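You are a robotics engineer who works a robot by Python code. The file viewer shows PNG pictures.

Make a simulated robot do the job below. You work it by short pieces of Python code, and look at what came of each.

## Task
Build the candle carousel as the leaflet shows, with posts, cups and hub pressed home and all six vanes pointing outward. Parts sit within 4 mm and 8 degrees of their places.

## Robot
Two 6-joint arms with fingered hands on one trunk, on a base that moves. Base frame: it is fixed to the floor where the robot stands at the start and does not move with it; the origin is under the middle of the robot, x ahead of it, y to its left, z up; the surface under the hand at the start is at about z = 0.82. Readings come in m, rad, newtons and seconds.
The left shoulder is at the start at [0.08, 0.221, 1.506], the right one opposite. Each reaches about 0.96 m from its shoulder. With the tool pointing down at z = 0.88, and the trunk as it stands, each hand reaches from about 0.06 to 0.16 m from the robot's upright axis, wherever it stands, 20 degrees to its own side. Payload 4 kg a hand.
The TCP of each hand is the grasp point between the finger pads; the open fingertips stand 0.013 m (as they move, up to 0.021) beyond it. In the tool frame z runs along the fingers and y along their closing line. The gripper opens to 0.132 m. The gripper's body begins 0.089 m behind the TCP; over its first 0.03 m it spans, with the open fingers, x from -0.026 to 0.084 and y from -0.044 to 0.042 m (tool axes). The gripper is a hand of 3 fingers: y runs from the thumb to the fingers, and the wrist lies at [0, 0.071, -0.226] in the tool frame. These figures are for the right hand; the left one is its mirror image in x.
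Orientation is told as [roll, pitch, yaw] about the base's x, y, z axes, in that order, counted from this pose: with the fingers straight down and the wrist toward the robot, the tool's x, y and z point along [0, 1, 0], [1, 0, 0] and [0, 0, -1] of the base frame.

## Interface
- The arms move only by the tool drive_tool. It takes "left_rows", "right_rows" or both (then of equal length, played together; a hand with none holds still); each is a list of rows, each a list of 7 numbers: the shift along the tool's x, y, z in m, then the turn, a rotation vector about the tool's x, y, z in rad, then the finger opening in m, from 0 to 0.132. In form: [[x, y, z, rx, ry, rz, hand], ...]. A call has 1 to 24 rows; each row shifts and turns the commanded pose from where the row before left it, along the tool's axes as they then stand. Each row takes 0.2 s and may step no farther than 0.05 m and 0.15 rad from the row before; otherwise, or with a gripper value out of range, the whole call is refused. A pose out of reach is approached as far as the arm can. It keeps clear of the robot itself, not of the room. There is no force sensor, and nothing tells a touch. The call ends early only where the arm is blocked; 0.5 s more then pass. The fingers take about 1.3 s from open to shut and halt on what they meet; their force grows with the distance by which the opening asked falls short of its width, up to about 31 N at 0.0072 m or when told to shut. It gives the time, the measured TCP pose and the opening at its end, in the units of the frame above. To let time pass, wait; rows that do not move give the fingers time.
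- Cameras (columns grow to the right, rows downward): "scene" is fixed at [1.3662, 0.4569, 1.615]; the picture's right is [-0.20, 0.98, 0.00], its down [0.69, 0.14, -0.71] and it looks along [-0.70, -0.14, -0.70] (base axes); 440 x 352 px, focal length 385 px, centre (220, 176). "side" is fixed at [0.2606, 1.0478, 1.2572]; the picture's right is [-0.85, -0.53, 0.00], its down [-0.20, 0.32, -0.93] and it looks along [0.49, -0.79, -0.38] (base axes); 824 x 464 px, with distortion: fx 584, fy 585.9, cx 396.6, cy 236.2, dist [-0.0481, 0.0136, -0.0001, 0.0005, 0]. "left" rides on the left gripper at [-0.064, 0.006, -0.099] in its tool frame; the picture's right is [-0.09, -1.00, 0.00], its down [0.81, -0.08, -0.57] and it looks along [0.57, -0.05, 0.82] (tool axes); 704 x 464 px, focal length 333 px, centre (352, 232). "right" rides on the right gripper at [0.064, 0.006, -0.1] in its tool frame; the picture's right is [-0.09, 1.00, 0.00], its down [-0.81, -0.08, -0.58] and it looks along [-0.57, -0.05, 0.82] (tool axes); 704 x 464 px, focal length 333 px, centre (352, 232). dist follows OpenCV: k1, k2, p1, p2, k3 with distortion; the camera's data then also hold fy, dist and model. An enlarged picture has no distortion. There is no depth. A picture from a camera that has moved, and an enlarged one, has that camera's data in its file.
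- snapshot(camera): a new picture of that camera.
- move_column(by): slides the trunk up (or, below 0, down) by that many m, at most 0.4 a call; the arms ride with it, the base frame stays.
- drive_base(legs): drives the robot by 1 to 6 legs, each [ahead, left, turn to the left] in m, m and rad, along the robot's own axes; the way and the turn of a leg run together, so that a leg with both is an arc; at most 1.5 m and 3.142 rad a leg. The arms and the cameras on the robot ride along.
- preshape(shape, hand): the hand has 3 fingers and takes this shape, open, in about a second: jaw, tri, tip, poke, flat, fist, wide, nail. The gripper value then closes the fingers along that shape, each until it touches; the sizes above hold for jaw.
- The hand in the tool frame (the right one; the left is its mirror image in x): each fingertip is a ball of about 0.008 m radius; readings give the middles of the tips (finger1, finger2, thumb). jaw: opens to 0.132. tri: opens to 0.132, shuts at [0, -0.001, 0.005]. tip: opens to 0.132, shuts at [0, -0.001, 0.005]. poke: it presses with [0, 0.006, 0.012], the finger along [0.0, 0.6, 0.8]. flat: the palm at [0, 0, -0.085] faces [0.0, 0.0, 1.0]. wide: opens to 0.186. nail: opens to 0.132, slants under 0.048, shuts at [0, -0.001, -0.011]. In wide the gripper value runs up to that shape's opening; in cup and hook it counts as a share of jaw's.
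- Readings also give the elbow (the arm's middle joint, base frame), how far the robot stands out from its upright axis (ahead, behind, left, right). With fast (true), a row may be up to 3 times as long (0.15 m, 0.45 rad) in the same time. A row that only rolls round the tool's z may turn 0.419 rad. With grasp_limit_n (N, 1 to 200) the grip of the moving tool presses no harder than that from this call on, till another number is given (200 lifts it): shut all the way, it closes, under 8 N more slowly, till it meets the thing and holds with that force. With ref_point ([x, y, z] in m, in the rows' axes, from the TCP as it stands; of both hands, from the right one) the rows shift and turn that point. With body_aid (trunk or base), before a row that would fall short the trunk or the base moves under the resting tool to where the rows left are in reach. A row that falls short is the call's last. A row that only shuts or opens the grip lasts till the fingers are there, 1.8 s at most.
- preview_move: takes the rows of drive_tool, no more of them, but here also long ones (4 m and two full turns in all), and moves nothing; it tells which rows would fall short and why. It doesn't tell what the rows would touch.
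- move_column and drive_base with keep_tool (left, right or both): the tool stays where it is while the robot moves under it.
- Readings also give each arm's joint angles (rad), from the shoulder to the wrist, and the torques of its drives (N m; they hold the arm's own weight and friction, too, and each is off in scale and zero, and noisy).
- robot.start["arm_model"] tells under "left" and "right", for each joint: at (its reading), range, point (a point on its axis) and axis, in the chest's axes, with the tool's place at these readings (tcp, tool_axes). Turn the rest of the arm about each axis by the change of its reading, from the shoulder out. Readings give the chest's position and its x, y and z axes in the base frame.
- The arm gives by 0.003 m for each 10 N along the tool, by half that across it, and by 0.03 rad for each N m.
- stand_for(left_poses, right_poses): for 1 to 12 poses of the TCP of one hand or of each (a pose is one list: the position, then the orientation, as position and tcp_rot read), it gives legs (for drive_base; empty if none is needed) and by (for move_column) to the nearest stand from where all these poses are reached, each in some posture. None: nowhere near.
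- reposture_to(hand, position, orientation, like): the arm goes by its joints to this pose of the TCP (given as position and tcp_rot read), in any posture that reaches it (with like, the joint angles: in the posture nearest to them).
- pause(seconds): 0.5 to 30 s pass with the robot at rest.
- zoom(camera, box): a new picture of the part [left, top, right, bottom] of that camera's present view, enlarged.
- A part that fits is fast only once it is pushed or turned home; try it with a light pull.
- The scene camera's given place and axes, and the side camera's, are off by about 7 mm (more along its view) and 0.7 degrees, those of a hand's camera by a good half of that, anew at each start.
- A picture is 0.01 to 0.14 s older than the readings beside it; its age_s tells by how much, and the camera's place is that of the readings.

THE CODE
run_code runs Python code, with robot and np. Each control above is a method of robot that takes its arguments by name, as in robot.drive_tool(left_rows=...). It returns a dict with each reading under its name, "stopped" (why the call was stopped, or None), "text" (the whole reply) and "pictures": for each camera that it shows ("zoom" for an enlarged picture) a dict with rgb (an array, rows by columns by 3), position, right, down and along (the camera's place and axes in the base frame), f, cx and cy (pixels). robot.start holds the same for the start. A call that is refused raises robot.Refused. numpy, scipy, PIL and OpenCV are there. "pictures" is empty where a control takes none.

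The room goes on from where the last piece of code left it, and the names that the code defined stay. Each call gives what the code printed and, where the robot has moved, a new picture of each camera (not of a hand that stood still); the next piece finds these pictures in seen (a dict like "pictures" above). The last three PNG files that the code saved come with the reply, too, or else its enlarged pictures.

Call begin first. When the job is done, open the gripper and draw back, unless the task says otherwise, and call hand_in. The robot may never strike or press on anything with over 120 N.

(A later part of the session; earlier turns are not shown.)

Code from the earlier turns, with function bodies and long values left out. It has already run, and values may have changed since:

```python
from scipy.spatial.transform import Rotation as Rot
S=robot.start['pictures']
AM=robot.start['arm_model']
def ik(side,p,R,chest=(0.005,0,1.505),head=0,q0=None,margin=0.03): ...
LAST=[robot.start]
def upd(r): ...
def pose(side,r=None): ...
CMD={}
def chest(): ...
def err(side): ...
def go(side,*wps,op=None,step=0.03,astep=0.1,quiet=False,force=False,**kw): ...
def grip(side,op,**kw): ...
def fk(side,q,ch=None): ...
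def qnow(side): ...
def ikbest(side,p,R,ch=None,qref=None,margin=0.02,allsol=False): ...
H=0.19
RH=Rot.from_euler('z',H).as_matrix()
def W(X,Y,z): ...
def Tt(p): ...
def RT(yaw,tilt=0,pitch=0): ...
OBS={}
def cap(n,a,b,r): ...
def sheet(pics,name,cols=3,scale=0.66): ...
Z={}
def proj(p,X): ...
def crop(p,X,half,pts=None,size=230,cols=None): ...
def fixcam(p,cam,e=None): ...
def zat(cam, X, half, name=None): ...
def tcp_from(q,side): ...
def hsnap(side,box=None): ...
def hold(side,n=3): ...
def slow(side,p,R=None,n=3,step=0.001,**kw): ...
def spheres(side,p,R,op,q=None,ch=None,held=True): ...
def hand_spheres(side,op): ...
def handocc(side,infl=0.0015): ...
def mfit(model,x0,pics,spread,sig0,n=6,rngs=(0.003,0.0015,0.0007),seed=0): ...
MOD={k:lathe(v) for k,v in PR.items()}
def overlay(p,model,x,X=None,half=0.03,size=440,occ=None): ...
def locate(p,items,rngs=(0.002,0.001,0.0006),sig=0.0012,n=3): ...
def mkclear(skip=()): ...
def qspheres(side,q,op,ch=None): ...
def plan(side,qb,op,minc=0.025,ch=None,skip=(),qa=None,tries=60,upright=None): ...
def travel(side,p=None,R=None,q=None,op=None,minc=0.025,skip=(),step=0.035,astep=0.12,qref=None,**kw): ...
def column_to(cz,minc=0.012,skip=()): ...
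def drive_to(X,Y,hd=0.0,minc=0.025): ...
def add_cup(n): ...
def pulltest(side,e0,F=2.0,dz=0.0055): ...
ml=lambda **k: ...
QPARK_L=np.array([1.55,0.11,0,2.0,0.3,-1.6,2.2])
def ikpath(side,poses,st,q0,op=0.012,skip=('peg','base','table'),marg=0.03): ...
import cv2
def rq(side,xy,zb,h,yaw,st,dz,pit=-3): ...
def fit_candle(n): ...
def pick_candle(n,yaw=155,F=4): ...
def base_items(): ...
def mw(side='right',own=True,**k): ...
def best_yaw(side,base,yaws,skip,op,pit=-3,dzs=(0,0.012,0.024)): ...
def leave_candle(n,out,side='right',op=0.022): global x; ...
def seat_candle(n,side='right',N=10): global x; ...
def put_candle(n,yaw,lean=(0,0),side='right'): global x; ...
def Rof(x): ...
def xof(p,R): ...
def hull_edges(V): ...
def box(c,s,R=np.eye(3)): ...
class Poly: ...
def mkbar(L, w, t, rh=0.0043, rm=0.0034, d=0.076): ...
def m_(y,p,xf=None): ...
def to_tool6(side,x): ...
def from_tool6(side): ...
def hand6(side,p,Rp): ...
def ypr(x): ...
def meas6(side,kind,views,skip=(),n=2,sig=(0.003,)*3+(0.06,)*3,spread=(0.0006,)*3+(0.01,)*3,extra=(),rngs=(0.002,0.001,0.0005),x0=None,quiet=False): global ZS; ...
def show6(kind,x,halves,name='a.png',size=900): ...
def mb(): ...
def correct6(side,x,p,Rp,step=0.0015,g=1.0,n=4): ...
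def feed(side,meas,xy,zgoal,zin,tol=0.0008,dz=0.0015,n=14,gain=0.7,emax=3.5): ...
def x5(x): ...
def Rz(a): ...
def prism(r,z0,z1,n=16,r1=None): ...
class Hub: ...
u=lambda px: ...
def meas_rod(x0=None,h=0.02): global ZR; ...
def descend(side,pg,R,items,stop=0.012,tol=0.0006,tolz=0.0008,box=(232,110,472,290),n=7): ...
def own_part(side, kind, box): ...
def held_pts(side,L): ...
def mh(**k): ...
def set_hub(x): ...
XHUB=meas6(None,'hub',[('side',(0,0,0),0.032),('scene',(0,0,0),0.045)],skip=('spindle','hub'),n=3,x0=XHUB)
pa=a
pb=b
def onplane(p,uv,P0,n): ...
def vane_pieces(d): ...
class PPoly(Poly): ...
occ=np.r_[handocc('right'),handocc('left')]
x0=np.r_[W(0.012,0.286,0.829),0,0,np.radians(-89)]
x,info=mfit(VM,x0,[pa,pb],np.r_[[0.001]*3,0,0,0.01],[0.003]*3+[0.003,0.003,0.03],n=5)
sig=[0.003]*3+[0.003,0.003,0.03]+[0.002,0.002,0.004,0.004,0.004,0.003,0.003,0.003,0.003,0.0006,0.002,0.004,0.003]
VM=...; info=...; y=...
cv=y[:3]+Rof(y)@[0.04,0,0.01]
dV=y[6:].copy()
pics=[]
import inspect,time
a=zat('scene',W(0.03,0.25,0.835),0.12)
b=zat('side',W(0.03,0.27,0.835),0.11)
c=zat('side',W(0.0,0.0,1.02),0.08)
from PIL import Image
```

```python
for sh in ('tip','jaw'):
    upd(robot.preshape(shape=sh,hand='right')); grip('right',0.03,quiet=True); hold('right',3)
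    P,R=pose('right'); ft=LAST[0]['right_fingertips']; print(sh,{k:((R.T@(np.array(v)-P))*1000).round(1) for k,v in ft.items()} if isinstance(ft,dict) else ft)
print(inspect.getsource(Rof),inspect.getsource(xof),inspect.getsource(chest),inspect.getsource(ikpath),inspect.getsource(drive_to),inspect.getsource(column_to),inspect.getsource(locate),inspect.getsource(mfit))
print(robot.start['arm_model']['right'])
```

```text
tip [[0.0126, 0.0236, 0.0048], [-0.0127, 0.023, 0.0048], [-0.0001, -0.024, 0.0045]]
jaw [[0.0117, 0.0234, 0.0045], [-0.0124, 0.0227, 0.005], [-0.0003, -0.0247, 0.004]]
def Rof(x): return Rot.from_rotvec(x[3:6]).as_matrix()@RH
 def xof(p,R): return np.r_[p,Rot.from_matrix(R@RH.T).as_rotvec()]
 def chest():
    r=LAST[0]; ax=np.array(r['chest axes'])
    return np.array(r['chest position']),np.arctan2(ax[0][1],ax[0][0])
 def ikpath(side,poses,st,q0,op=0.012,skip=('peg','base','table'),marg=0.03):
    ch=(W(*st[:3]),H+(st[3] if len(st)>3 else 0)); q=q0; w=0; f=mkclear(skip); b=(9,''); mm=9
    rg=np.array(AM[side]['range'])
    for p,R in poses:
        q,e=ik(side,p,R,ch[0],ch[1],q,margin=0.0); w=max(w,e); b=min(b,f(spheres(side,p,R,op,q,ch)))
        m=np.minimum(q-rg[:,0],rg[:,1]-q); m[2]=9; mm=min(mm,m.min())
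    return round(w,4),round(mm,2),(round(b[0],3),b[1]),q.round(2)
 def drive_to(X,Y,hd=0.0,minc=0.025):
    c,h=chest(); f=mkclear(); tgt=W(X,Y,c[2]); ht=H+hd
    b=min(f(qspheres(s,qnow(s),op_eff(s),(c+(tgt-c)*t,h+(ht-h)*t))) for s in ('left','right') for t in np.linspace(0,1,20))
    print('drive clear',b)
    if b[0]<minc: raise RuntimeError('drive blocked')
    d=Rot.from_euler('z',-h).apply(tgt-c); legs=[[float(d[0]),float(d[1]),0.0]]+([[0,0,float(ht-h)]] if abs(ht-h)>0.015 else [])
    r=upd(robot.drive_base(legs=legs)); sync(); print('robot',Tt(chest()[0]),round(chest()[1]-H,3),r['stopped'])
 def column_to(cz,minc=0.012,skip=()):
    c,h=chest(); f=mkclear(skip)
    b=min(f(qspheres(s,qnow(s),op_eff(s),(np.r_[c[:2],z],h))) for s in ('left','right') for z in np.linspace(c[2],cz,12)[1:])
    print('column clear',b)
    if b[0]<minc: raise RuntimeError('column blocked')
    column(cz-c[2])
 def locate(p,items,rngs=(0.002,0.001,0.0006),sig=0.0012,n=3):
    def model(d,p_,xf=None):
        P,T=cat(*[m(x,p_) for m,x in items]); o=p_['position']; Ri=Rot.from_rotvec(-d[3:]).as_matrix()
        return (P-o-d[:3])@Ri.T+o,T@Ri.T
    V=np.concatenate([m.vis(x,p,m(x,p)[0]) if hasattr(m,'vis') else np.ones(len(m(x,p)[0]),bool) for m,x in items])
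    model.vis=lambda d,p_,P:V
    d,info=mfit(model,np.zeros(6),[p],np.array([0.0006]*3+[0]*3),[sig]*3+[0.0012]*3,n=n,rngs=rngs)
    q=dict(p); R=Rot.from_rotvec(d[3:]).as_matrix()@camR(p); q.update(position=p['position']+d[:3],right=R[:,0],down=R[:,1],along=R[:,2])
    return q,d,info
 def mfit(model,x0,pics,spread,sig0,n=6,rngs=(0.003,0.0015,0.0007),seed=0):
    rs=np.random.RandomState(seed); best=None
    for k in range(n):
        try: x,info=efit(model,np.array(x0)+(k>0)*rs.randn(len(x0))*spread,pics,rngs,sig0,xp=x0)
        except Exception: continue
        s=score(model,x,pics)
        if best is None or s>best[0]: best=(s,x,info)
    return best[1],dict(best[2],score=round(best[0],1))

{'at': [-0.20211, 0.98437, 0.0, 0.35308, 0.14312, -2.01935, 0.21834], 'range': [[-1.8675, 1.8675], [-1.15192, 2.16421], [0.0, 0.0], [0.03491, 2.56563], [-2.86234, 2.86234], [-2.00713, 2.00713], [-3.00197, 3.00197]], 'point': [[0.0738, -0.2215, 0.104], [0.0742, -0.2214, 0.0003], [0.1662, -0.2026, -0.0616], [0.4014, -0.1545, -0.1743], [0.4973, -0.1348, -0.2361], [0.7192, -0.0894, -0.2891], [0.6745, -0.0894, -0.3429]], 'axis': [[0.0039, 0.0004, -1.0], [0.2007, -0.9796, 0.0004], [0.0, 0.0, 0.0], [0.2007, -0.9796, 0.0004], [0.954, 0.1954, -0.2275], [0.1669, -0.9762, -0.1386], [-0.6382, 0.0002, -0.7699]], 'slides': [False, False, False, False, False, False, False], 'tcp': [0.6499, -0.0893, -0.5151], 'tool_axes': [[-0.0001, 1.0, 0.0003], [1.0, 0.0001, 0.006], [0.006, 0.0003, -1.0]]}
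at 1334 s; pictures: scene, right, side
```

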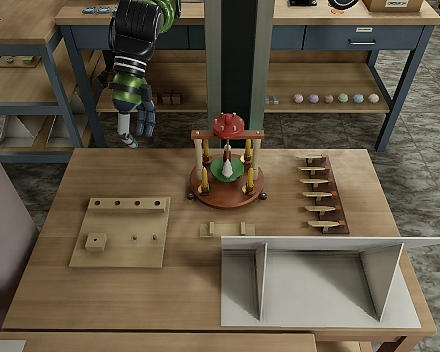

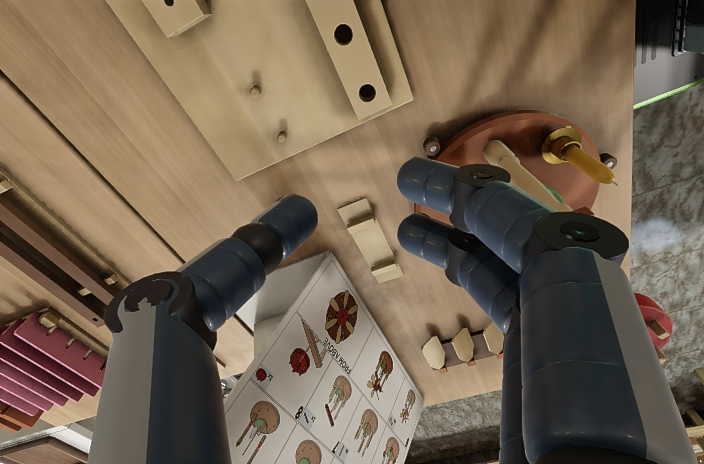

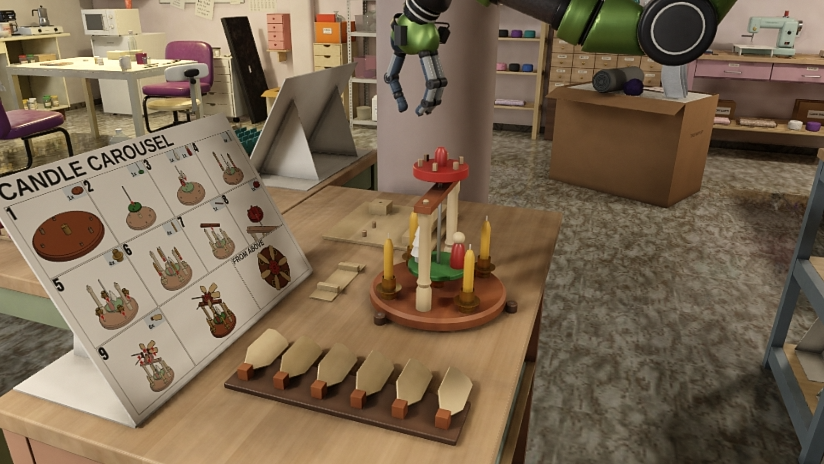

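```python
def egrasp(rg=0.062,zT=0.0012,th=27):
    # tool pose in the vane's frame; thumb ball on the low edge
    T=np.array([rg,-0.0152-0.0075,zT]); t=np.radians(th); y=np.array([0,np.cos(t),np.sin(t)]); z=np.array([0,np.sin(t),-np.cos(t)]); x=np.cross(y,z)
    L=0.0497
    p=T+y*(L/2+0.0007)-z*0.004
    return p,np.c_[x,y,z]
def vpose(X,Y,z,a): return xof(W(X,Y,z),Rot.from_euler('z',np.radians(a)).as_matrix()@RH)
def gpose(xv,g): R=Rof(xv); return xv[:3]+R@g[0],R@g[1]
VX=[-0.088,-0.038,0.0119,0.0615,0.112,0.161]
XV=[vpose(X,0.2857+(X-0.0119)*0.0175,0.8278,-89) for X in VX]
def hubpeg(a,dz=0): 
    c=Tt(XHUB[:3]); return vpose(c[0]+0.03*np.cos(np.radians(a)),c[1]+0.03*np.sin(np.radians(a)),1.0348+dz,a)
g=egrasp(); print(g)
SKV=tuple(k for k in OBS if k.startswith('v') or k.startswith('hub'))+('table','rack'); print(list(OBS))
for side in ('right','left'):
  for st in ((-0.527,0.031),(-0.45,0.031),(-0.62,0.031),(-0.527,0.2),(-0.527,-0.1),(-0.62,0.2)):
    for cz in (1.36,1.46,1.56):
        ch=(W(*st,cz),H); out=[]
        for xv in (XV[0],XV[5],hubpeg(-89),hubpeg(-89,0.04),hubpeg(-29),hubpeg(-149)):
            p,R=gpose(xv,g); q=ikbest(side,p,R,ch,np.array([0,0.4,0,1.3,0,-1.3,0]))
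            if q is None: out.append('--'); continue
            rg_=np.array(AM[side]['range']); m=np.minimum(q-rg_[:,0],rg_[:,1]-q); m[2]=9
            out.append(f'{m.min():.2f}(j{m.argmin()})')
        print(side,st,cz,out)
```

```text
(array([ 0.062 , -0.0018,  0.0164]), array([[-1.   ,  0.   ,  0.   ],
       [ 0.   ,  0.891,  0.454],
       [ 0.   ,  0.454, -0.891]]))
['leaf0', 'leaf1', 'leaf2', 'leaf3', 'leaf4', 'leaf5', 'leaf6', 'leaf7', 'leaf8', 'leaf9', 'leaf10', 'leaf11', 'leaf12', 'leaf13', 'leaf14', 'leaf15', 'leafback', 'pillar', 'bush', 'v0', 'v1', 'v2', 'v3', 'v4', 'v5', 'holder', 'tree', 'fig', 'postL', 'postR', 'cupcNR', 'cupcNR_d0', 'cupcNR_d1', 'cupcNR_d2', 'cupcNR_d3', 'cupcNR_d4', 'cupcNR_d5', 'cupcFR', 'cupcFR_d0', 'cupcFR_d1', 'cupcFR_d2', 'cupcFR_d3', 'cupcFR_d4', 'cupcFR_d5', 'cupcFL', 'cupcFL_d0', 'cupcFL_d1', 'cupcFL_d2', 'cupcFL_d3', 'cupcFL_d4', 'cupcFL_d5', 'cupcNL', 'cupcNL_d0', 'cupcNL_d1', 'cupcNL_d2', 'cupcNL_d3', 'cupcNL_d4', 'cupcNL_d5', 'cancFL', 'cancNL', 'cancNR', 'cancFR', 'bar0', 'bar1', 'spindle', 'spindle_d0', 'spindle_d1', 'spindle_d2', 'spindle_d3', 'spindle_d4', 'spindle_d5', 'spindle_d6', 'spindle_d7', 'spindle_d8', 'spindle_d9', 'hubd0', 'hubd1', 'hubd2', 'hubd3', 'hubd4', 'hubd5', 'hubd6', 'hubd7', 'hubd8', 'hubd9', 'hubd10', 'hubd11', 'hubk', 'hubp0', 'hubp1', 'hubp2', 'hubp3', 'hubp4', 'hubp5']
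right (-0.527, 0.031) 1.36 ['0.05(j5)', '--', '--', '--', '--', '--']
right (-0.527, 0.031) 1.46 ['0.34(j5)', '--', '--', '--', '--', '--']
right (-0.527, 0.031) 1.56 ['0.48(j3)', '--', '--', '--', '0.04(j5)', '0.04(j5)']
right (-0.45, 0.031) 1.36 ['0.02(j5)', '0.35(j5)', '--', '--', '--', '--']
right (-0.45, 0.031) 1.46 ['0.30(j5)', '--', '--', '--', '--', '--']
right (-0.45, 0.031) 1.56 ['0.64(j5)', '--', '--', '--', '--', '0.04(j5)']
right (-0.62, 0.031) 1.36 ['0.15(j5)', '--', '--', '--', '--', '--']
right (-0.62, 0.031) 1.46 ['0.49(j5)', '--', '--', '--', '--', '--']
right (-0.62, 0.031) 1.56 ['--', '--', '--', '--', '0.25(j5)', '0.09(j5)']
right (-0.527, 0.2) 1.36 ['--', '0.21(j5)', '--', '--', '--', '--']
right (-0.527, 0.2) 1.46 ['0.18(j5)', '--', '--', '--', '--', '--']
right (-0.527, 0.2) 1.56 ['0.48(j5)', '--', '--', '--', '0.09(j5)', '--']
right (-0.527, -0.1) 1.36 ['0.33(j5)', '--', '--', '--', '--', '--']
right (-0.527, -0.1) 1.46 ['--', '--', '--', '--', '--', '--']
right (-0.527, -0.1) 1.56 ['--', '--', '--', '--', '0.08(j5)', '0.15(j5)']
right (-0.62, 0.2) 1.36 ['--', '--', '--', '--', '--', '--']
right (-0.62, 0.2) 1.46 ['0.23(j5)', '--', '--', '--', '0.03(j5)', '--']
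right (-0.62, 0.2) 1.56 ['0.57(j5)', '--', '--', '--', '0.29(j5)', '--']
left (-0.527, 0.031) 1.36 ['--', '0.06(j5)', '--', '--', '--', '--']
left (-0.527, 0.031) 1.46 ['0.12(j5)', '0.38(j5)', '--', '--', '0.14(j5)', '--']
left (-0.527, 0.031) 1.56 ['0.41(j5)', '--', '0.04(j5)', '--', '0.40(j5)', '--']
left (-0.45, 0.031) 1.36 ['--', '--', '--', '--', '--', '--']
left (-0.45, 0.031) 1.46 ['0.15(j5)', '0.22(j5)', '--', '--', '--', '--']
left (-0.45, 0.031) 1.56 ['0.44(j5)', '0.58(j5)', '--', '--', '0.26(j5)', '--']
left (-0.62, 0.031) 1.36 ['--', '--', '--', '--', '0.21(j5)', '--']
left (-0.62, 0.031) 1.46 ['0.14(j5)', '--', '--', '--', '0.18(j3)', '--']
left (-0.62, 0.031) 1.56 ['0.45(j5)', '--', '0.20(j5)', '0.08(j5)', '--', '--']
left (-0.527, 0.2) 1.36 ['--', '0.15(j5)', '--', '--', '--', '--']
left (-0.527, 0.2) 1.46 ['0.16(j5)', '0.39(j3)', '0.13(j5)', '0.04(j5)', '--', '--']
left (-0.527, 0.2) 1.56 ['0.46(j5)', '--', '0.18(j3)', '0.32(j5)', '--', '0.02(j5)']
left (-0.527, -0.1) 1.36 ['--', '0.08(j5)', '--', '--', '--', '--']
left (-0.527, -0.1) 1.46 ['0.13(j5)', '0.42(j5)', '--', '--', '--', '--']
left (-0.527, -0.1) 1.56 ['0.42(j5)', '--', '--', '--', '0.21(j5)', '--']
left (-0.62, 0.2) 1.36 ['--', '--', '--', '--', '--', '--']
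left (-0.62, 0.2) 1.46 ['0.20(j5)', '--', '--', '--', '--', '--']
left (-0.62, 0.2) 1.56 ['0.53(j5)', '--', '--', '--', '--', '0.20(j5)']
at 1334 s; pictures: none, as the robot has not moved
```

```python
print(Tt(fixcam(S['side'],'side')['position']),Tt(fixcam(S['scene'],'scene')['position']))
def marg(side,p,R,ch,q0=np.array([0,0.4,0,1.3,0,-1.3,0])):
    q,e=ik(side,p,R,ch[0],ch[1],q0,0.0)
    if e>5e-4: return -1,q
    rg_=np.array(AM[side]['range']); m=np.minimum(q-rg_[:,0],rg_[:,1]-q); m[2]=9; return m.min(),q
res=[]
t0=time.time()
for side in ('left',):
  for X in (-0.43,-0.46,-0.49,-0.52):
    for Y in (0.05,0.12,0.18,0.24,0.30):
      for cz in (1.50,1.54,1.58,1.62):
        ch=(W(X,Y,cz),H); o=[marg(side,*gpose(xv,g),ch)[0] for xv in (XV[0],XV[3],XV[5],hubpeg(-89),hubpeg(-89,0.035))]
        res.append((min(o),min(o[3:]),side,X,Y,cz,np.round(o,2)))
res.sort(key=lambda r:-r[0]); [print(r[2:]) for r in res[:10]]; print()
res.sort(key=lambda r:-r[1]); [print(r[2:]) for r in res[:10]]; print(time.time()-t0)
```

```text
[-0.222   0.7796  1.2589] [ 0.7665 -0.0039  1.6233]
('left', -0.43, 0.24, 1.54, array([0.43, 0.45, 0.6 , 0.3 , 0.2 ]))
('left', -0.43, 0.18, 1.58, array([0.53, 0.54, 0.44, 0.25, 0.15]))
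('left', -0.46, 0.24, 1.5, array([0.3 , 0.34, 0.52, 0.24, 0.14]))
('left', -0.43, 0.24, 1.5, array([0.31, 0.32, 0.44, 0.18, 0.09]))
('left', -0.46, 0.18, 1.54, array([0.4 , 0.43, 0.55, 0.17, 0.08]))
('left', -0.43, 0.18, 1.54, array([0.41, 0.41, 0.53, 0.13, 0.04]))
('left', -0.43, 0.12, 1.58, array([0.52, 0.51, 0.63, 0.13, 0.04]))
('left', -0.49, 0.18, 1.5, array([0.27, 0.33, 0.54, 0.11, 0.02]))
('left', -0.43, 0.05, 1.5, array([ 0.28,  0.24,  0.32, -1.  , -1.  ]))
('left', -0.43, 0.05, 1.54, array([ 0.4 ,  0.36,  0.46, -1.  , -1.  ]))

('left', -0.49, 0.18, 1.62, array([ 0.64,  0.31, -1.  ,  0.5 ,  0.36]))
('left', -0.43, 0.24, 1.58, array([ 0.55,  0.59, -1.  ,  0.45,  0.32]))
('left', -0.46, 0.18, 1.62, array([ 0.64,  0.64, -1.  ,  0.42,  0.3 ]))
('left', -0.52, 0.18, 1.58, array([ 0.51,  0.54, -1.  ,  0.44,  0.3 ]))
('left', -0.43, 0.18, 1.62, array([ 0.65,  0.7 , -1.  ,  0.37,  0.26]))
('left', -0.46, 0.24, 1.54, array([ 0.42,  0.48, -1.  ,  0.37,  0.25]))
('left', -0.52, 0.12, 1.62, array([ 0.63, -1.  , -1.  ,  0.37,  0.25]))
('left', -0.49, 0.18, 1.58, array([ 0.51,  0.62, -1.  ,  0.34,  0.23]))
('left', -0.49, 0.24, 1.5, array([ 0.29,  0.37, -1.  ,  0.32,  0.21]))
('left', -0.49, 0.12, 1.62, array([ 0.62,  0.57, -1.  ,  0.31,  0.21]))
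10.299280881881714
at 1334 s; pictures: none, as the robot has not moved
```

```python
for st in ((-0.435,0.225,1.555),(-0.435,0.24,1.55),(-0.435,0.2,1.575),(-0.45,0.2,1.6),(-0.45,0.16,1.62)):
    ch=(W(*st),H); print(st,[round(marg('left',*gpose(xv,g),ch)[0],2) for xv in (XV[0],XV[4],XV[5])],'hub',[(a,round(marg('left',*gpose(hubpeg(a),g),ch)[0],2),round(marg('left',*gpose(hubpeg(a,0.03),g),ch)[0],2)) for a in (-149,-134,-119,-104,-89,-59,-44,-29)])
print(qnow('right').round(2),qnow('left').round(2),OBS['pillar'],OBS['v0'])
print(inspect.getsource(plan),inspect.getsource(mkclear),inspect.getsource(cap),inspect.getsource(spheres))
```

```text
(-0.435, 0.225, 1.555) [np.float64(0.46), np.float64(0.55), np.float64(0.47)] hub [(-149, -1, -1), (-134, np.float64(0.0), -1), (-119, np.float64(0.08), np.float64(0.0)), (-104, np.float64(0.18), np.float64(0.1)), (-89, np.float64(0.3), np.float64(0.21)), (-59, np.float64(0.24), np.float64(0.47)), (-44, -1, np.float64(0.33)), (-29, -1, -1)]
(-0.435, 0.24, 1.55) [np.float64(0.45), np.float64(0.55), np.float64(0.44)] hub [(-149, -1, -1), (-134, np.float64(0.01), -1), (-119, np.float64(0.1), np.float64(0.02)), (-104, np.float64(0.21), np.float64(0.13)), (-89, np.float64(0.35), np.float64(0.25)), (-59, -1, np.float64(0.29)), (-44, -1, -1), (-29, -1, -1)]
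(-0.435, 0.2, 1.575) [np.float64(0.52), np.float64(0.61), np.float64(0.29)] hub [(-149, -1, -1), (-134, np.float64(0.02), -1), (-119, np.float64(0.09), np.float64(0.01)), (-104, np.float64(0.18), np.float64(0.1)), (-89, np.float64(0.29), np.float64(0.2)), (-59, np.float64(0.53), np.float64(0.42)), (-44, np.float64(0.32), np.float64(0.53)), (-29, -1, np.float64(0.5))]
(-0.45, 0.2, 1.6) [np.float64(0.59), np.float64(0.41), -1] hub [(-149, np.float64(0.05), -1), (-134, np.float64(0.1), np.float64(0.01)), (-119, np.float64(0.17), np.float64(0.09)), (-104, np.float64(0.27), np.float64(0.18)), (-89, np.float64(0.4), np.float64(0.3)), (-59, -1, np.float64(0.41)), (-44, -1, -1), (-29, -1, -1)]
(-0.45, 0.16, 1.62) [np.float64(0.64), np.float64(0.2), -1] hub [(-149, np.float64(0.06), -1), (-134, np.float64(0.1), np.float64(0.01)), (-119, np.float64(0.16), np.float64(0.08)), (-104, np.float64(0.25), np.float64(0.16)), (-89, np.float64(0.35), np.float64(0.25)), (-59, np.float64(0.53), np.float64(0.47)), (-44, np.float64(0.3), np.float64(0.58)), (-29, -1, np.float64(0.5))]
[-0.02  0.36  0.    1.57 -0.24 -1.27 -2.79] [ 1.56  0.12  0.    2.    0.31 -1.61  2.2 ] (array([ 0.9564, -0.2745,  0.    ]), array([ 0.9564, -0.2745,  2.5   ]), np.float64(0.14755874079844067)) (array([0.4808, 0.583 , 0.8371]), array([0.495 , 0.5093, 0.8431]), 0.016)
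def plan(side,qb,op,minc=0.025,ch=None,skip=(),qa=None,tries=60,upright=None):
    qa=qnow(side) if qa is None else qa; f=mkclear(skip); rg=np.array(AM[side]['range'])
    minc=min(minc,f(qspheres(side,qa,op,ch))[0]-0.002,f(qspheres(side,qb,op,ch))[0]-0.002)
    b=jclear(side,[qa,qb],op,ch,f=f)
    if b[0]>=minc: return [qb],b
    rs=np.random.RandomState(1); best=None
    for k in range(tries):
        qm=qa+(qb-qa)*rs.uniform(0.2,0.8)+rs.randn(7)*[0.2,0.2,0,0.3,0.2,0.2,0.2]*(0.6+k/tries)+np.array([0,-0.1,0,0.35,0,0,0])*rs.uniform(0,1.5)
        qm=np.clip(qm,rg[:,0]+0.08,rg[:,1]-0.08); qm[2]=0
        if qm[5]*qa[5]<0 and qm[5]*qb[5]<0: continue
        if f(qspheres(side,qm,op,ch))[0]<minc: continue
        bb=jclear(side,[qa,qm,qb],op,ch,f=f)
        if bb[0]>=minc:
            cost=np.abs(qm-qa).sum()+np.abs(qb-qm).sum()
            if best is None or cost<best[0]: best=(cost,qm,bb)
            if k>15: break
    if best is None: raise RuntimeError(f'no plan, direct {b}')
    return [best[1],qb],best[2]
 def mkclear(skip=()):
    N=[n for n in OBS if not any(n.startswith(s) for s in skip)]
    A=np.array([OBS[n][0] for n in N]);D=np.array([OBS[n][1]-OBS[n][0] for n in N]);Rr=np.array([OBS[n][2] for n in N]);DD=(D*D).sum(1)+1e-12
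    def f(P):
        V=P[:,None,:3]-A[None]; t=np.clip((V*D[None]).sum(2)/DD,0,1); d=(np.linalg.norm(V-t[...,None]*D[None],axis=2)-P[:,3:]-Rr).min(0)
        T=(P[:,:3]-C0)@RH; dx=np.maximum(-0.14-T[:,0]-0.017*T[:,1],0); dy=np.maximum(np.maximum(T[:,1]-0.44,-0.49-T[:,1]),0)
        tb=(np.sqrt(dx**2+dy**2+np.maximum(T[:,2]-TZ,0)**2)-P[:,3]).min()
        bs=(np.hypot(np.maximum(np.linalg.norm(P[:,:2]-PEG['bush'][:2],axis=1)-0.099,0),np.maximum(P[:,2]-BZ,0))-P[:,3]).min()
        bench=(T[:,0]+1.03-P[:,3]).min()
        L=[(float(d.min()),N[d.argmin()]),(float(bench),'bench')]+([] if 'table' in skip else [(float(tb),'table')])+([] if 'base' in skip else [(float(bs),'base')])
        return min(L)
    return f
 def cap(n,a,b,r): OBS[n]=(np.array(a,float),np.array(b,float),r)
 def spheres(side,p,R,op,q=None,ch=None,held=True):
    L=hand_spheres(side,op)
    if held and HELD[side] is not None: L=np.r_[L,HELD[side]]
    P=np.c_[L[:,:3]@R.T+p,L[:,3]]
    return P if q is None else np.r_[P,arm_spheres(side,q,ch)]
at 1334 s; pictures: none, as the robot has not moved
```

```python
sc=fixcam(S['side'],'side')['position']; cap('sidecam',sc,sc-[0,0,0.5],0.06)
QPARK_R=np.array([-1.55,0.11,0,2.0,-0.3,-1.6,-2.2])
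print(Tt(fk('right',QPARK_R,chest())[0]), mkclear()(qspheres('right',QPARK_R,0.06)))
qmR=np.array([-0.45,0.25,0,1.75,-0.3,-1.5,-2.3]); print(Tt(fk('right',qmR,chest())[0]))
travel('right',q=qmR,op=0.06); travel('right',q=QPARK_R,op=0.06); print(qnow('right').round(2),Tt(pose('right')[0]),Tt(chest()[0]))
```

```text
[-0.4544  0.2689  1.1086] (0.38696442069503134, 'table')
[0.0064 0.0384 1.0869]
travel 2 clear 0.027 hubp0
right at [0.6164 0.3594 1.0884] err mm/deg [-3.61 -0.49  1.54] [-0.04  0.1   0.05] open 0.0592
Traceback (most recent call last):
  File "code206", line 5, in <module>
    travel('right',q=qmR,op=0.06); travel('right',q=QPARK_R,op=0.06); print(qnow('right').round(2),Tt(pose('right')[0]),Tt(chest()[0]))
                                   ~~~~~~^^^^^^^^^^^^^^^^^^^^^^^^^^^
  File "code81", line 50, in travel
    qs,b=plan(side,q,max(op or 0,op_eff(side)),minc,skip=skip); print('travel',len(qs),'clear',round(b[0],3),b[1])
         ~~~~^^^^^^^^^^^^^^^^^^^^^^^^^^^^^^^^^^^^^^^^^^^^^^^^^
  File "code81", line 44, in plan
    if best is None: raise RuntimeError(f'no plan, direct {b}')
                     ^^^^^^^^^^^^^^^^^^^^^^^^^^^^^^^^^^^^^^^^^^
RuntimeError: no plan, direct (-0.02546604215990464, 'other arm')
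at 1337 s; pictures: scene, right, side
```

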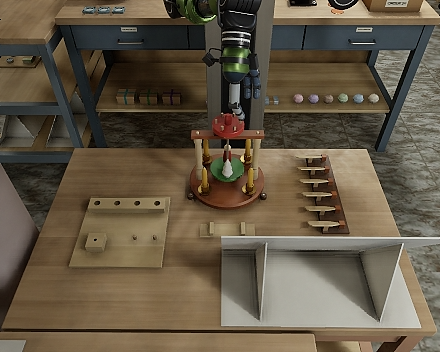

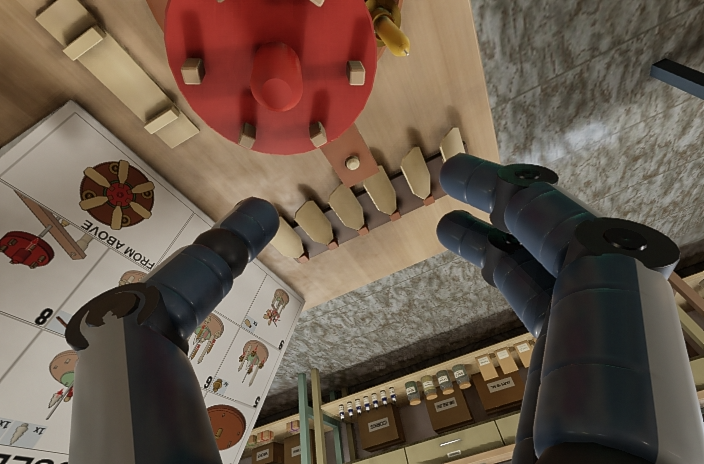

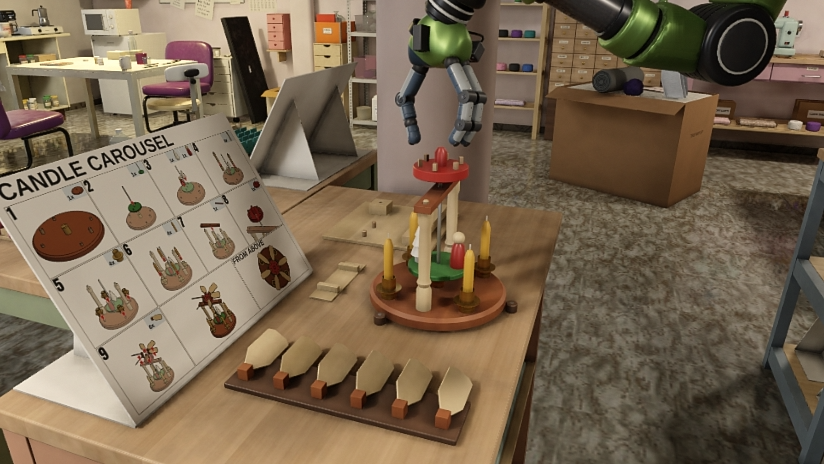

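```python
print(AM['left']['axis'],AM['left']['at'])
print('L',Tt(fk('left',QPARK_L,chest())[0]))
QPARK_R=np.array([1.55,0.11,0,2.0,-0.3,-1.6,-2.2]); qmR=np.array([0.45,0.25,0,1.75,-0.3,-1.5,-2.3])
for q in (qmR,QPARK_R): print(Tt(fk('right',q,chest())[0]), fk('right',q,chest())[1][:,2].round(2), mkclear()(qspheres('right',q,0.06)))
print(plan('right',qmR,0.06),plan('right',QPARK_R,0.06,qa=qmR))
```

```text
[[-0.0039, -0.0004, 1.0], [0.0, -1.0, -0.0004], [0.0, 0.0, 0.0], [0.0, -1.0, -0.0004], [-0.995, 0.0001, -0.0995], [0.0, -1.0, -0.0006], [0.1902, -0.0005, 0.9817]] [0.0, 0.63792, 0.0, 1.02852, -0.00017, -1.86192, -0.00052]
L [-0.4597  0.711   1.1105]
[ 0.0103 -0.4066  1.0883] [ 0.09  0.21 -0.97] (0.10460086415578251, 'pillar')
[-0.4318 -0.6459  1.1099] [ 0.29 -0.04 -0.96] (0.4119684077003621, 'table')
([array([-0.04  ,  0.2838,  0.    ,  1.9809, -0.2299, -1.3997, -2.3928]), array([ 0.45,  0.25,  0.  ,  1.75, -0.3 , -1.5 , -2.3 ])], (0.031171836015451055, 'hubp0')) ([array([ 1.55,  0.11,  0.  ,  2.  , -0.3 , -1.6 , -2.2 ])], (0.10344486250455287, 'pillar'))
at 1337 s; pictures: none, as the robot has not moved
```

```python
p,R=CMD['right']
q1=np.array([-0.45,0.2,0,2.0,-0.3,-1.45,-2.3]); print(Tt(fk('right',q1,chest())[0]))
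travel('right',q=q1,op=0.06); travel('right',q=np.r_[0.45,q1[1:]],op=0.06); travel('right',q=QPARK_R,op=0.06)
print(qnow('right').round(2),Tt(pose('right')[0]),Tt(chest()[0]))
# room on the left for the parked left hand?
print('left hand after drive',Tt(pose('left')[0])+[0.09,0.17,0], 'side cam',Tt(sc))
```

```text
[0.0138 0.0421 1.1659]
travel 1 clear 0.031 hubp0
right at [0.6235 0.3644 1.1674] err mm/deg [-3.15 -0.53  1.52] [ 0.08 -0.16  0.1 ] open 0.0592
travel 1 clear 0.088 hubk
right at [ 0.7164 -0.0795  1.1661] err mm/deg [ 0.16 -0.53  0.5 ] [-0.05  0.06  0.1 ] open 0.0592
travel 1 clear 0.109 pillar
right at [ 0.3202 -0.3989  1.1062] err mm/deg [ 0.84 -3.01 -3.  ] [-0.05 -0.08  0.46] open 0.0592
[ 1.56  0.11  0.    1.99 -0.28 -1.59 -2.21] [-0.4313 -0.6501  1.1062] [-0.5322  0.0291  1.5626]
left hand after drive [-0.3697  0.8793  1.1106] side cam [-0.222   0.7796  1.2589]
at 1348 s; pictures: scene, right, side
```

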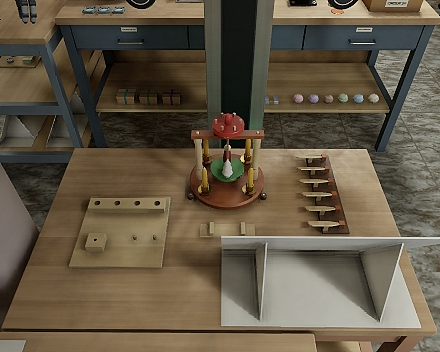

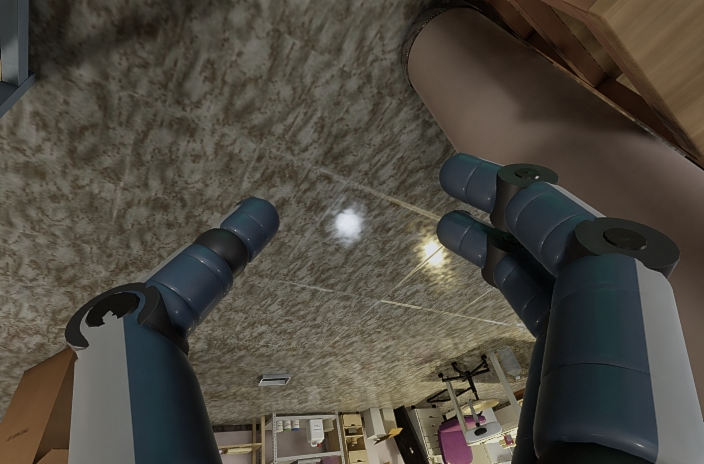

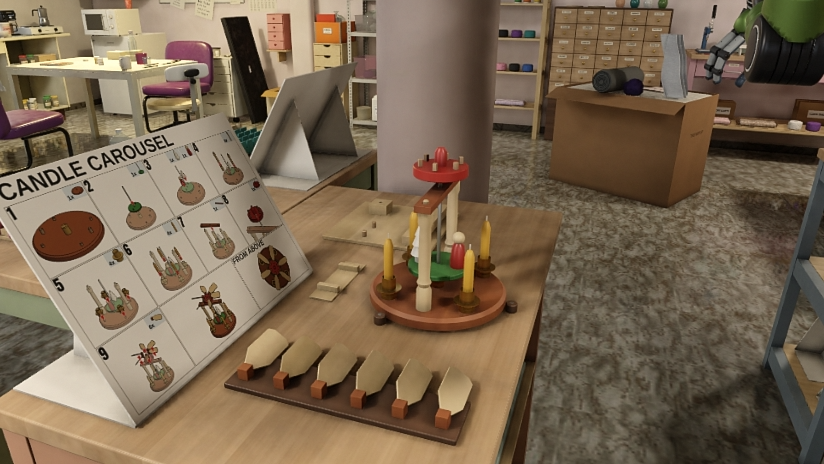

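```python
qf=np.array([0.15,0.2,0,1.95,0.0,-1.75,0.0]); print(Tt(fk('left',qf,chest())[0]),mkclear()(qspheres('left',qf,0.06)))
print(plan('left',qf,0.06,minc=0.05))
travel('left',q=qf,op=0.06,minc=0.05)
drive_to(-0.44,0.2); column_to(1.575); print(Tt(chest()[0]),Tt(pose('left')[0]))
```

```text
[0.1206 0.3448 1.1953] (0.25271667381363117, 'leaf12')
([array([ 1.097 , -0.2779,  0.    ,  2.2174,  0.2547, -1.5988,  1.6375]), array([ 0.15,  0.2 ,  0.  ,  1.95,  0.  , -1.75,  0.  ])], (0.08507160042327697, 'sidecam'))
travel 2 clear 0.085 sidecam
left at [0.6702 0.6807 1.1962] err mm/deg [-4.15 -1.7   0.92] [0.1  0.05 0.  ] open 0.0599
drive clear (0.19568075506524876, 'leaf15')
robot [-0.4381  0.1968  1.5615] 0.008 None
column clear (0.19776779033015277, 'leaf15')
chest [0.1554, 0.4342, 1.5735] [-0.827, 0.013]
[-0.4358  0.1991  1.5735] [0.2127 0.5123 1.2099]
at 1360 s; pictures: scene, right, left, side
```

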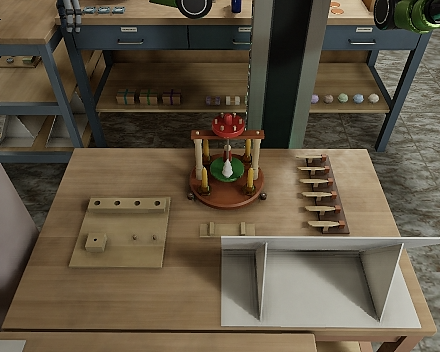

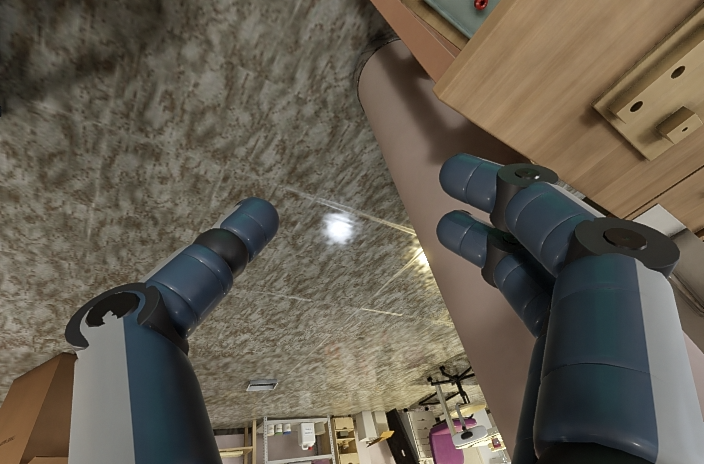

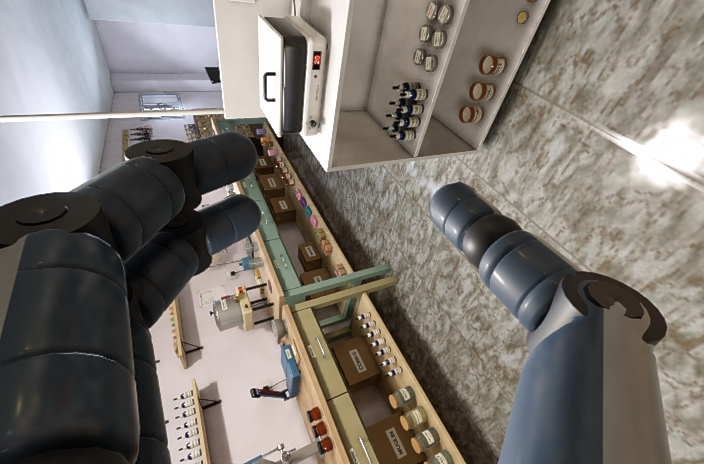

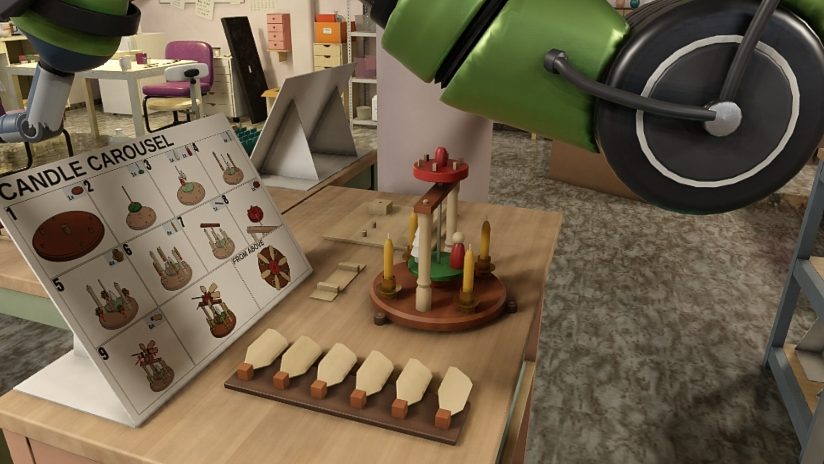

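```python
VV=[('scene',(0.04,0,0.008),0.055),('side',(0.04,0,0.008),0.05)]
for k in range(6):
    XV[k]=meas6(None,'vane',VV,skip=('v',),x0=XV[k],n=3)
    if k==0: show6('vane',XV[0],[0.09,0.09])
p,R=gpose(XV[0],g)
for dz in (0.15,0.06,0.0): print(dz,mkclear(('v0',))(spheres('left',p+[0,0,dz],R,0.045,ikbest('left',p+[0,0,dz],R))))
travel('left',p+[0,0,0.09],R,op=0.045,minc=0.04)
```

```text
vane [-0.0884  0.2841  0.8276] rot [  0.28  -0.36 -89.  ] [0.78, 0.86] [106, 103]
   vane [-0.0383  0.2849  0.8277] rot [ -0.05  -0.19 -89.04] [0.8, 0.91] [106, 90]
   vane [0.0118 0.2858 0.8278] rot [  0.09  -0.21 -89.01] [0.89, 0.85] [103, 91]
   vane [0.0619 0.2866 0.8279] rot [  0.03  -0.22 -89.05] [0.88, 0.88] [105, 78]
   vane [0.1121 0.2875 0.828 ] rot [  0.18  -0.38 -89.03] [0.86, 0.94] [105, 78]
   vane [0.1621 0.2882 0.8281] rot [  0.1   -0.3  -89.12] [0.89, 0.85] [101, 91]
0.15 (0.12577845249522268, 'bar0')
0.06 (0.04925985969915776, 'v1')
0.0 (-0.0017592770311001416, 'table')
travel 1 clear 0.054 v0
left at [0.4869 0.5215 0.935 ] err mm/deg [-4.58 -0.72  1.01] [-0.08 -0.11 -0.16] open 0.0442
at 1365 s; pictures: scene, left, side, a.png
```

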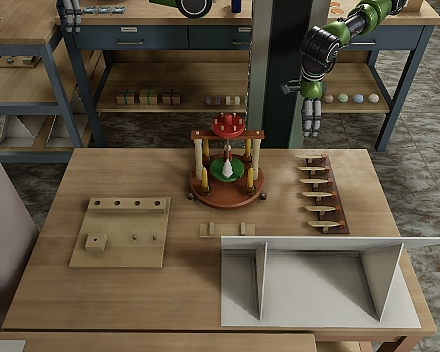

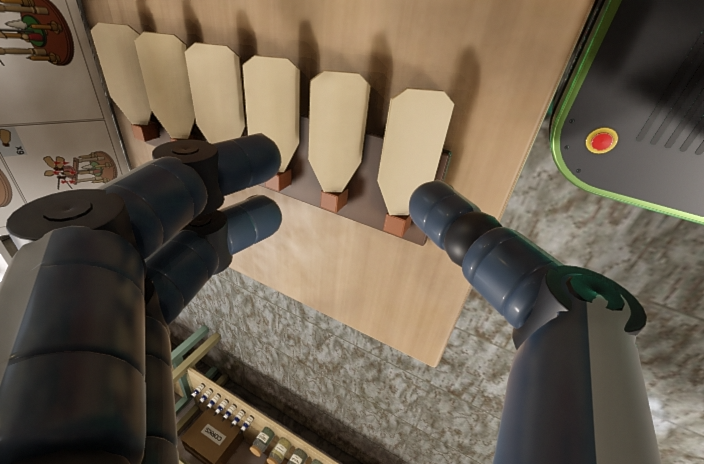

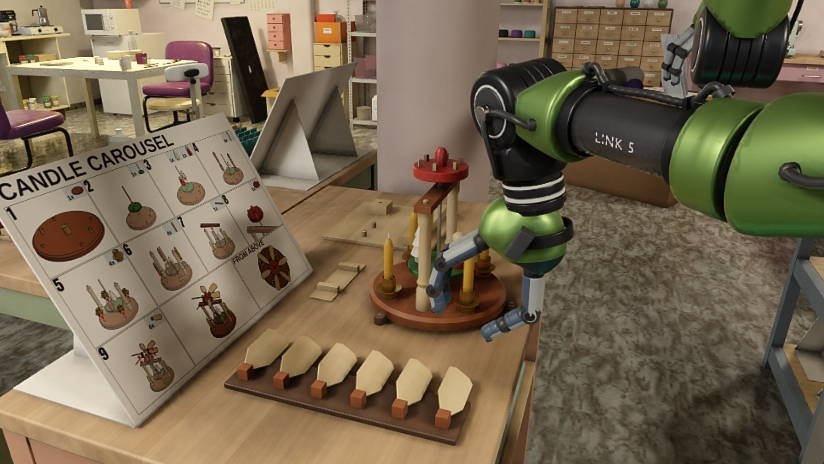

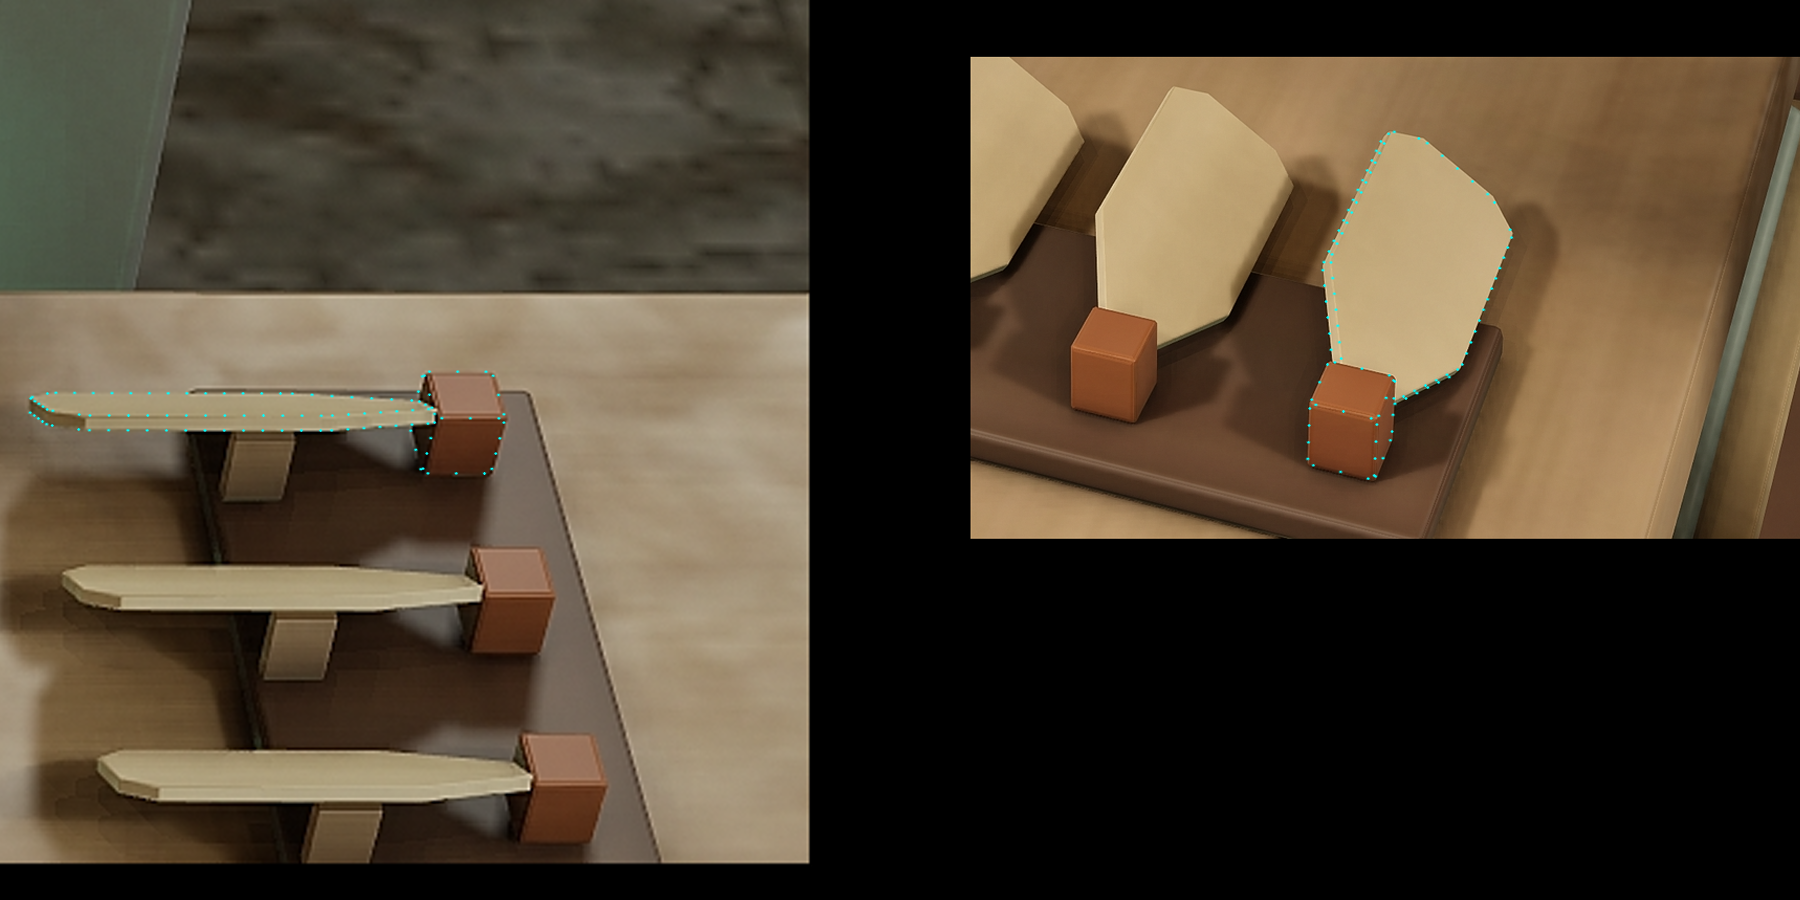

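```python
P,R=pose('left'); ft=np.array(LAST[0]['left_fingertips']); print(ft)
T=P+R@ft[2]
z1=zat('side',T+RH@[-0.02,0,0.01],0.03)
im=z1['rgb'].copy()
c=proj(z1,T)[0]; rr=0.008*z1['f']/((T-z1['position'])@z1['along']); cv2.circle(im,(int(c[0]),int(c[1])),int(rr),(255,0,0),1)
for s in hand_spheres('left',0.045)[32:41]:
    X=P+R@s[:3]; c=proj(z1,X)[0]; cv2.circle(im,(int(c[0]),int(c[1])),int(s[3]*rr/0.008),(0,255,0),1)
Image.fromarray(np.r_[im,z1['rgb']]).resize((1236,1392)).save('a.png')
```

```text
[[-0.0113  0.03    0.0054]
 [ 0.012   0.0304  0.005 ]
 [-0.0008 -0.0319  0.004 ]]
at 1365 s; pictures: a.png
```

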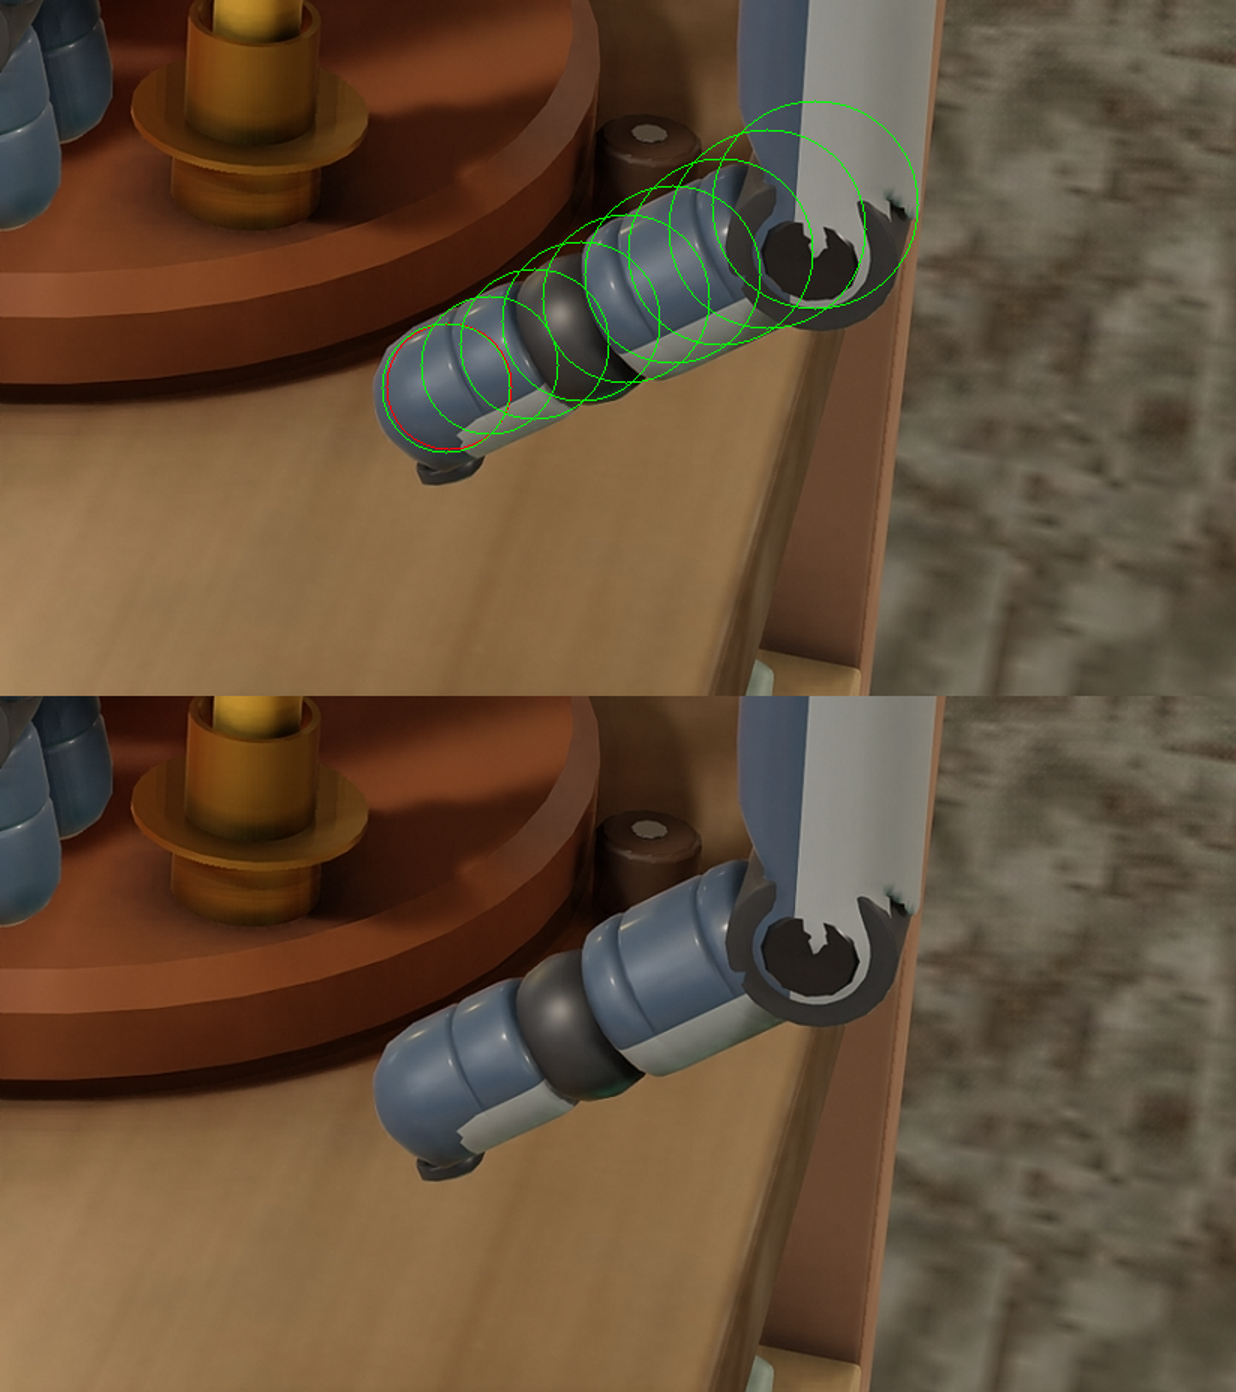

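```python
def egrasp(rg=0.062,zT=0.003,th=23,L=0.0495):
    T=np.array([rg,-0.0152-0.0078,zT]); t=np.radians(th); y=np.array([0,np.cos(t),np.sin(t)]); z=np.array([0,np.sin(t),-np.cos(t)]); x=np.cross(y,z)
    return T+y*(L/2+0.0007)-z*0.004,np.c_[x,y,z]
g=egrasp(); 
for k in range(6): XV[k]=vpose(*Tt(XV[k][:3]),-89.03)
pg,Rg=gpose(XV[0],g)
go('left',(pg+[0,0,0.035],Rg),op=0.044,step=0.012,quiet=True); slow('left',pg+[0,0,0.016],Rg,step=0.004)
VBOX=[176,90,576,354]
def vloc(k,more=True):
    items=[(MOD['vane'],XV[j]) for j in range(k,min(k+(3 if more else 1),6))]
    q,dd,info=locate(hsnap('left',VBOX),items); P,R=tcp_from(q,'left'); ft=np.array(LAST[0]['left_fingertips'])
    Rv=Rof(XV[k]); B=(P+ft@R.T-XV[k][:3])@Rv
    print('vis-read',(dd[:3]*1000).round(1),info['inl'],info['n'],'balls',(B*1000).round(1).tolist(),'err',err('left')[0].round(1),LAST[0]['left_opening'])
    vloc.q=q; return P,R
P,R=vloc(0)
sheet([overlay(vloc.q,MOD['vane'],XV[0],XV[0][:3]+Rof(XV[0])@[0.045,0,0.01],0.06,900)],'a.png',cols=1,scale=1)
```

```text
vis-read [-1.1  0.1 -0.6] [0.64] [165] balls [[74.4, 26.5, 38.7], [51.1, 26.7, 39.3], [63.7, -30.9, 15.4]] err [-1.  -1.4 -0.3] 0.0441
at 1368 s; pictures: scene, left, side, a.png
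```

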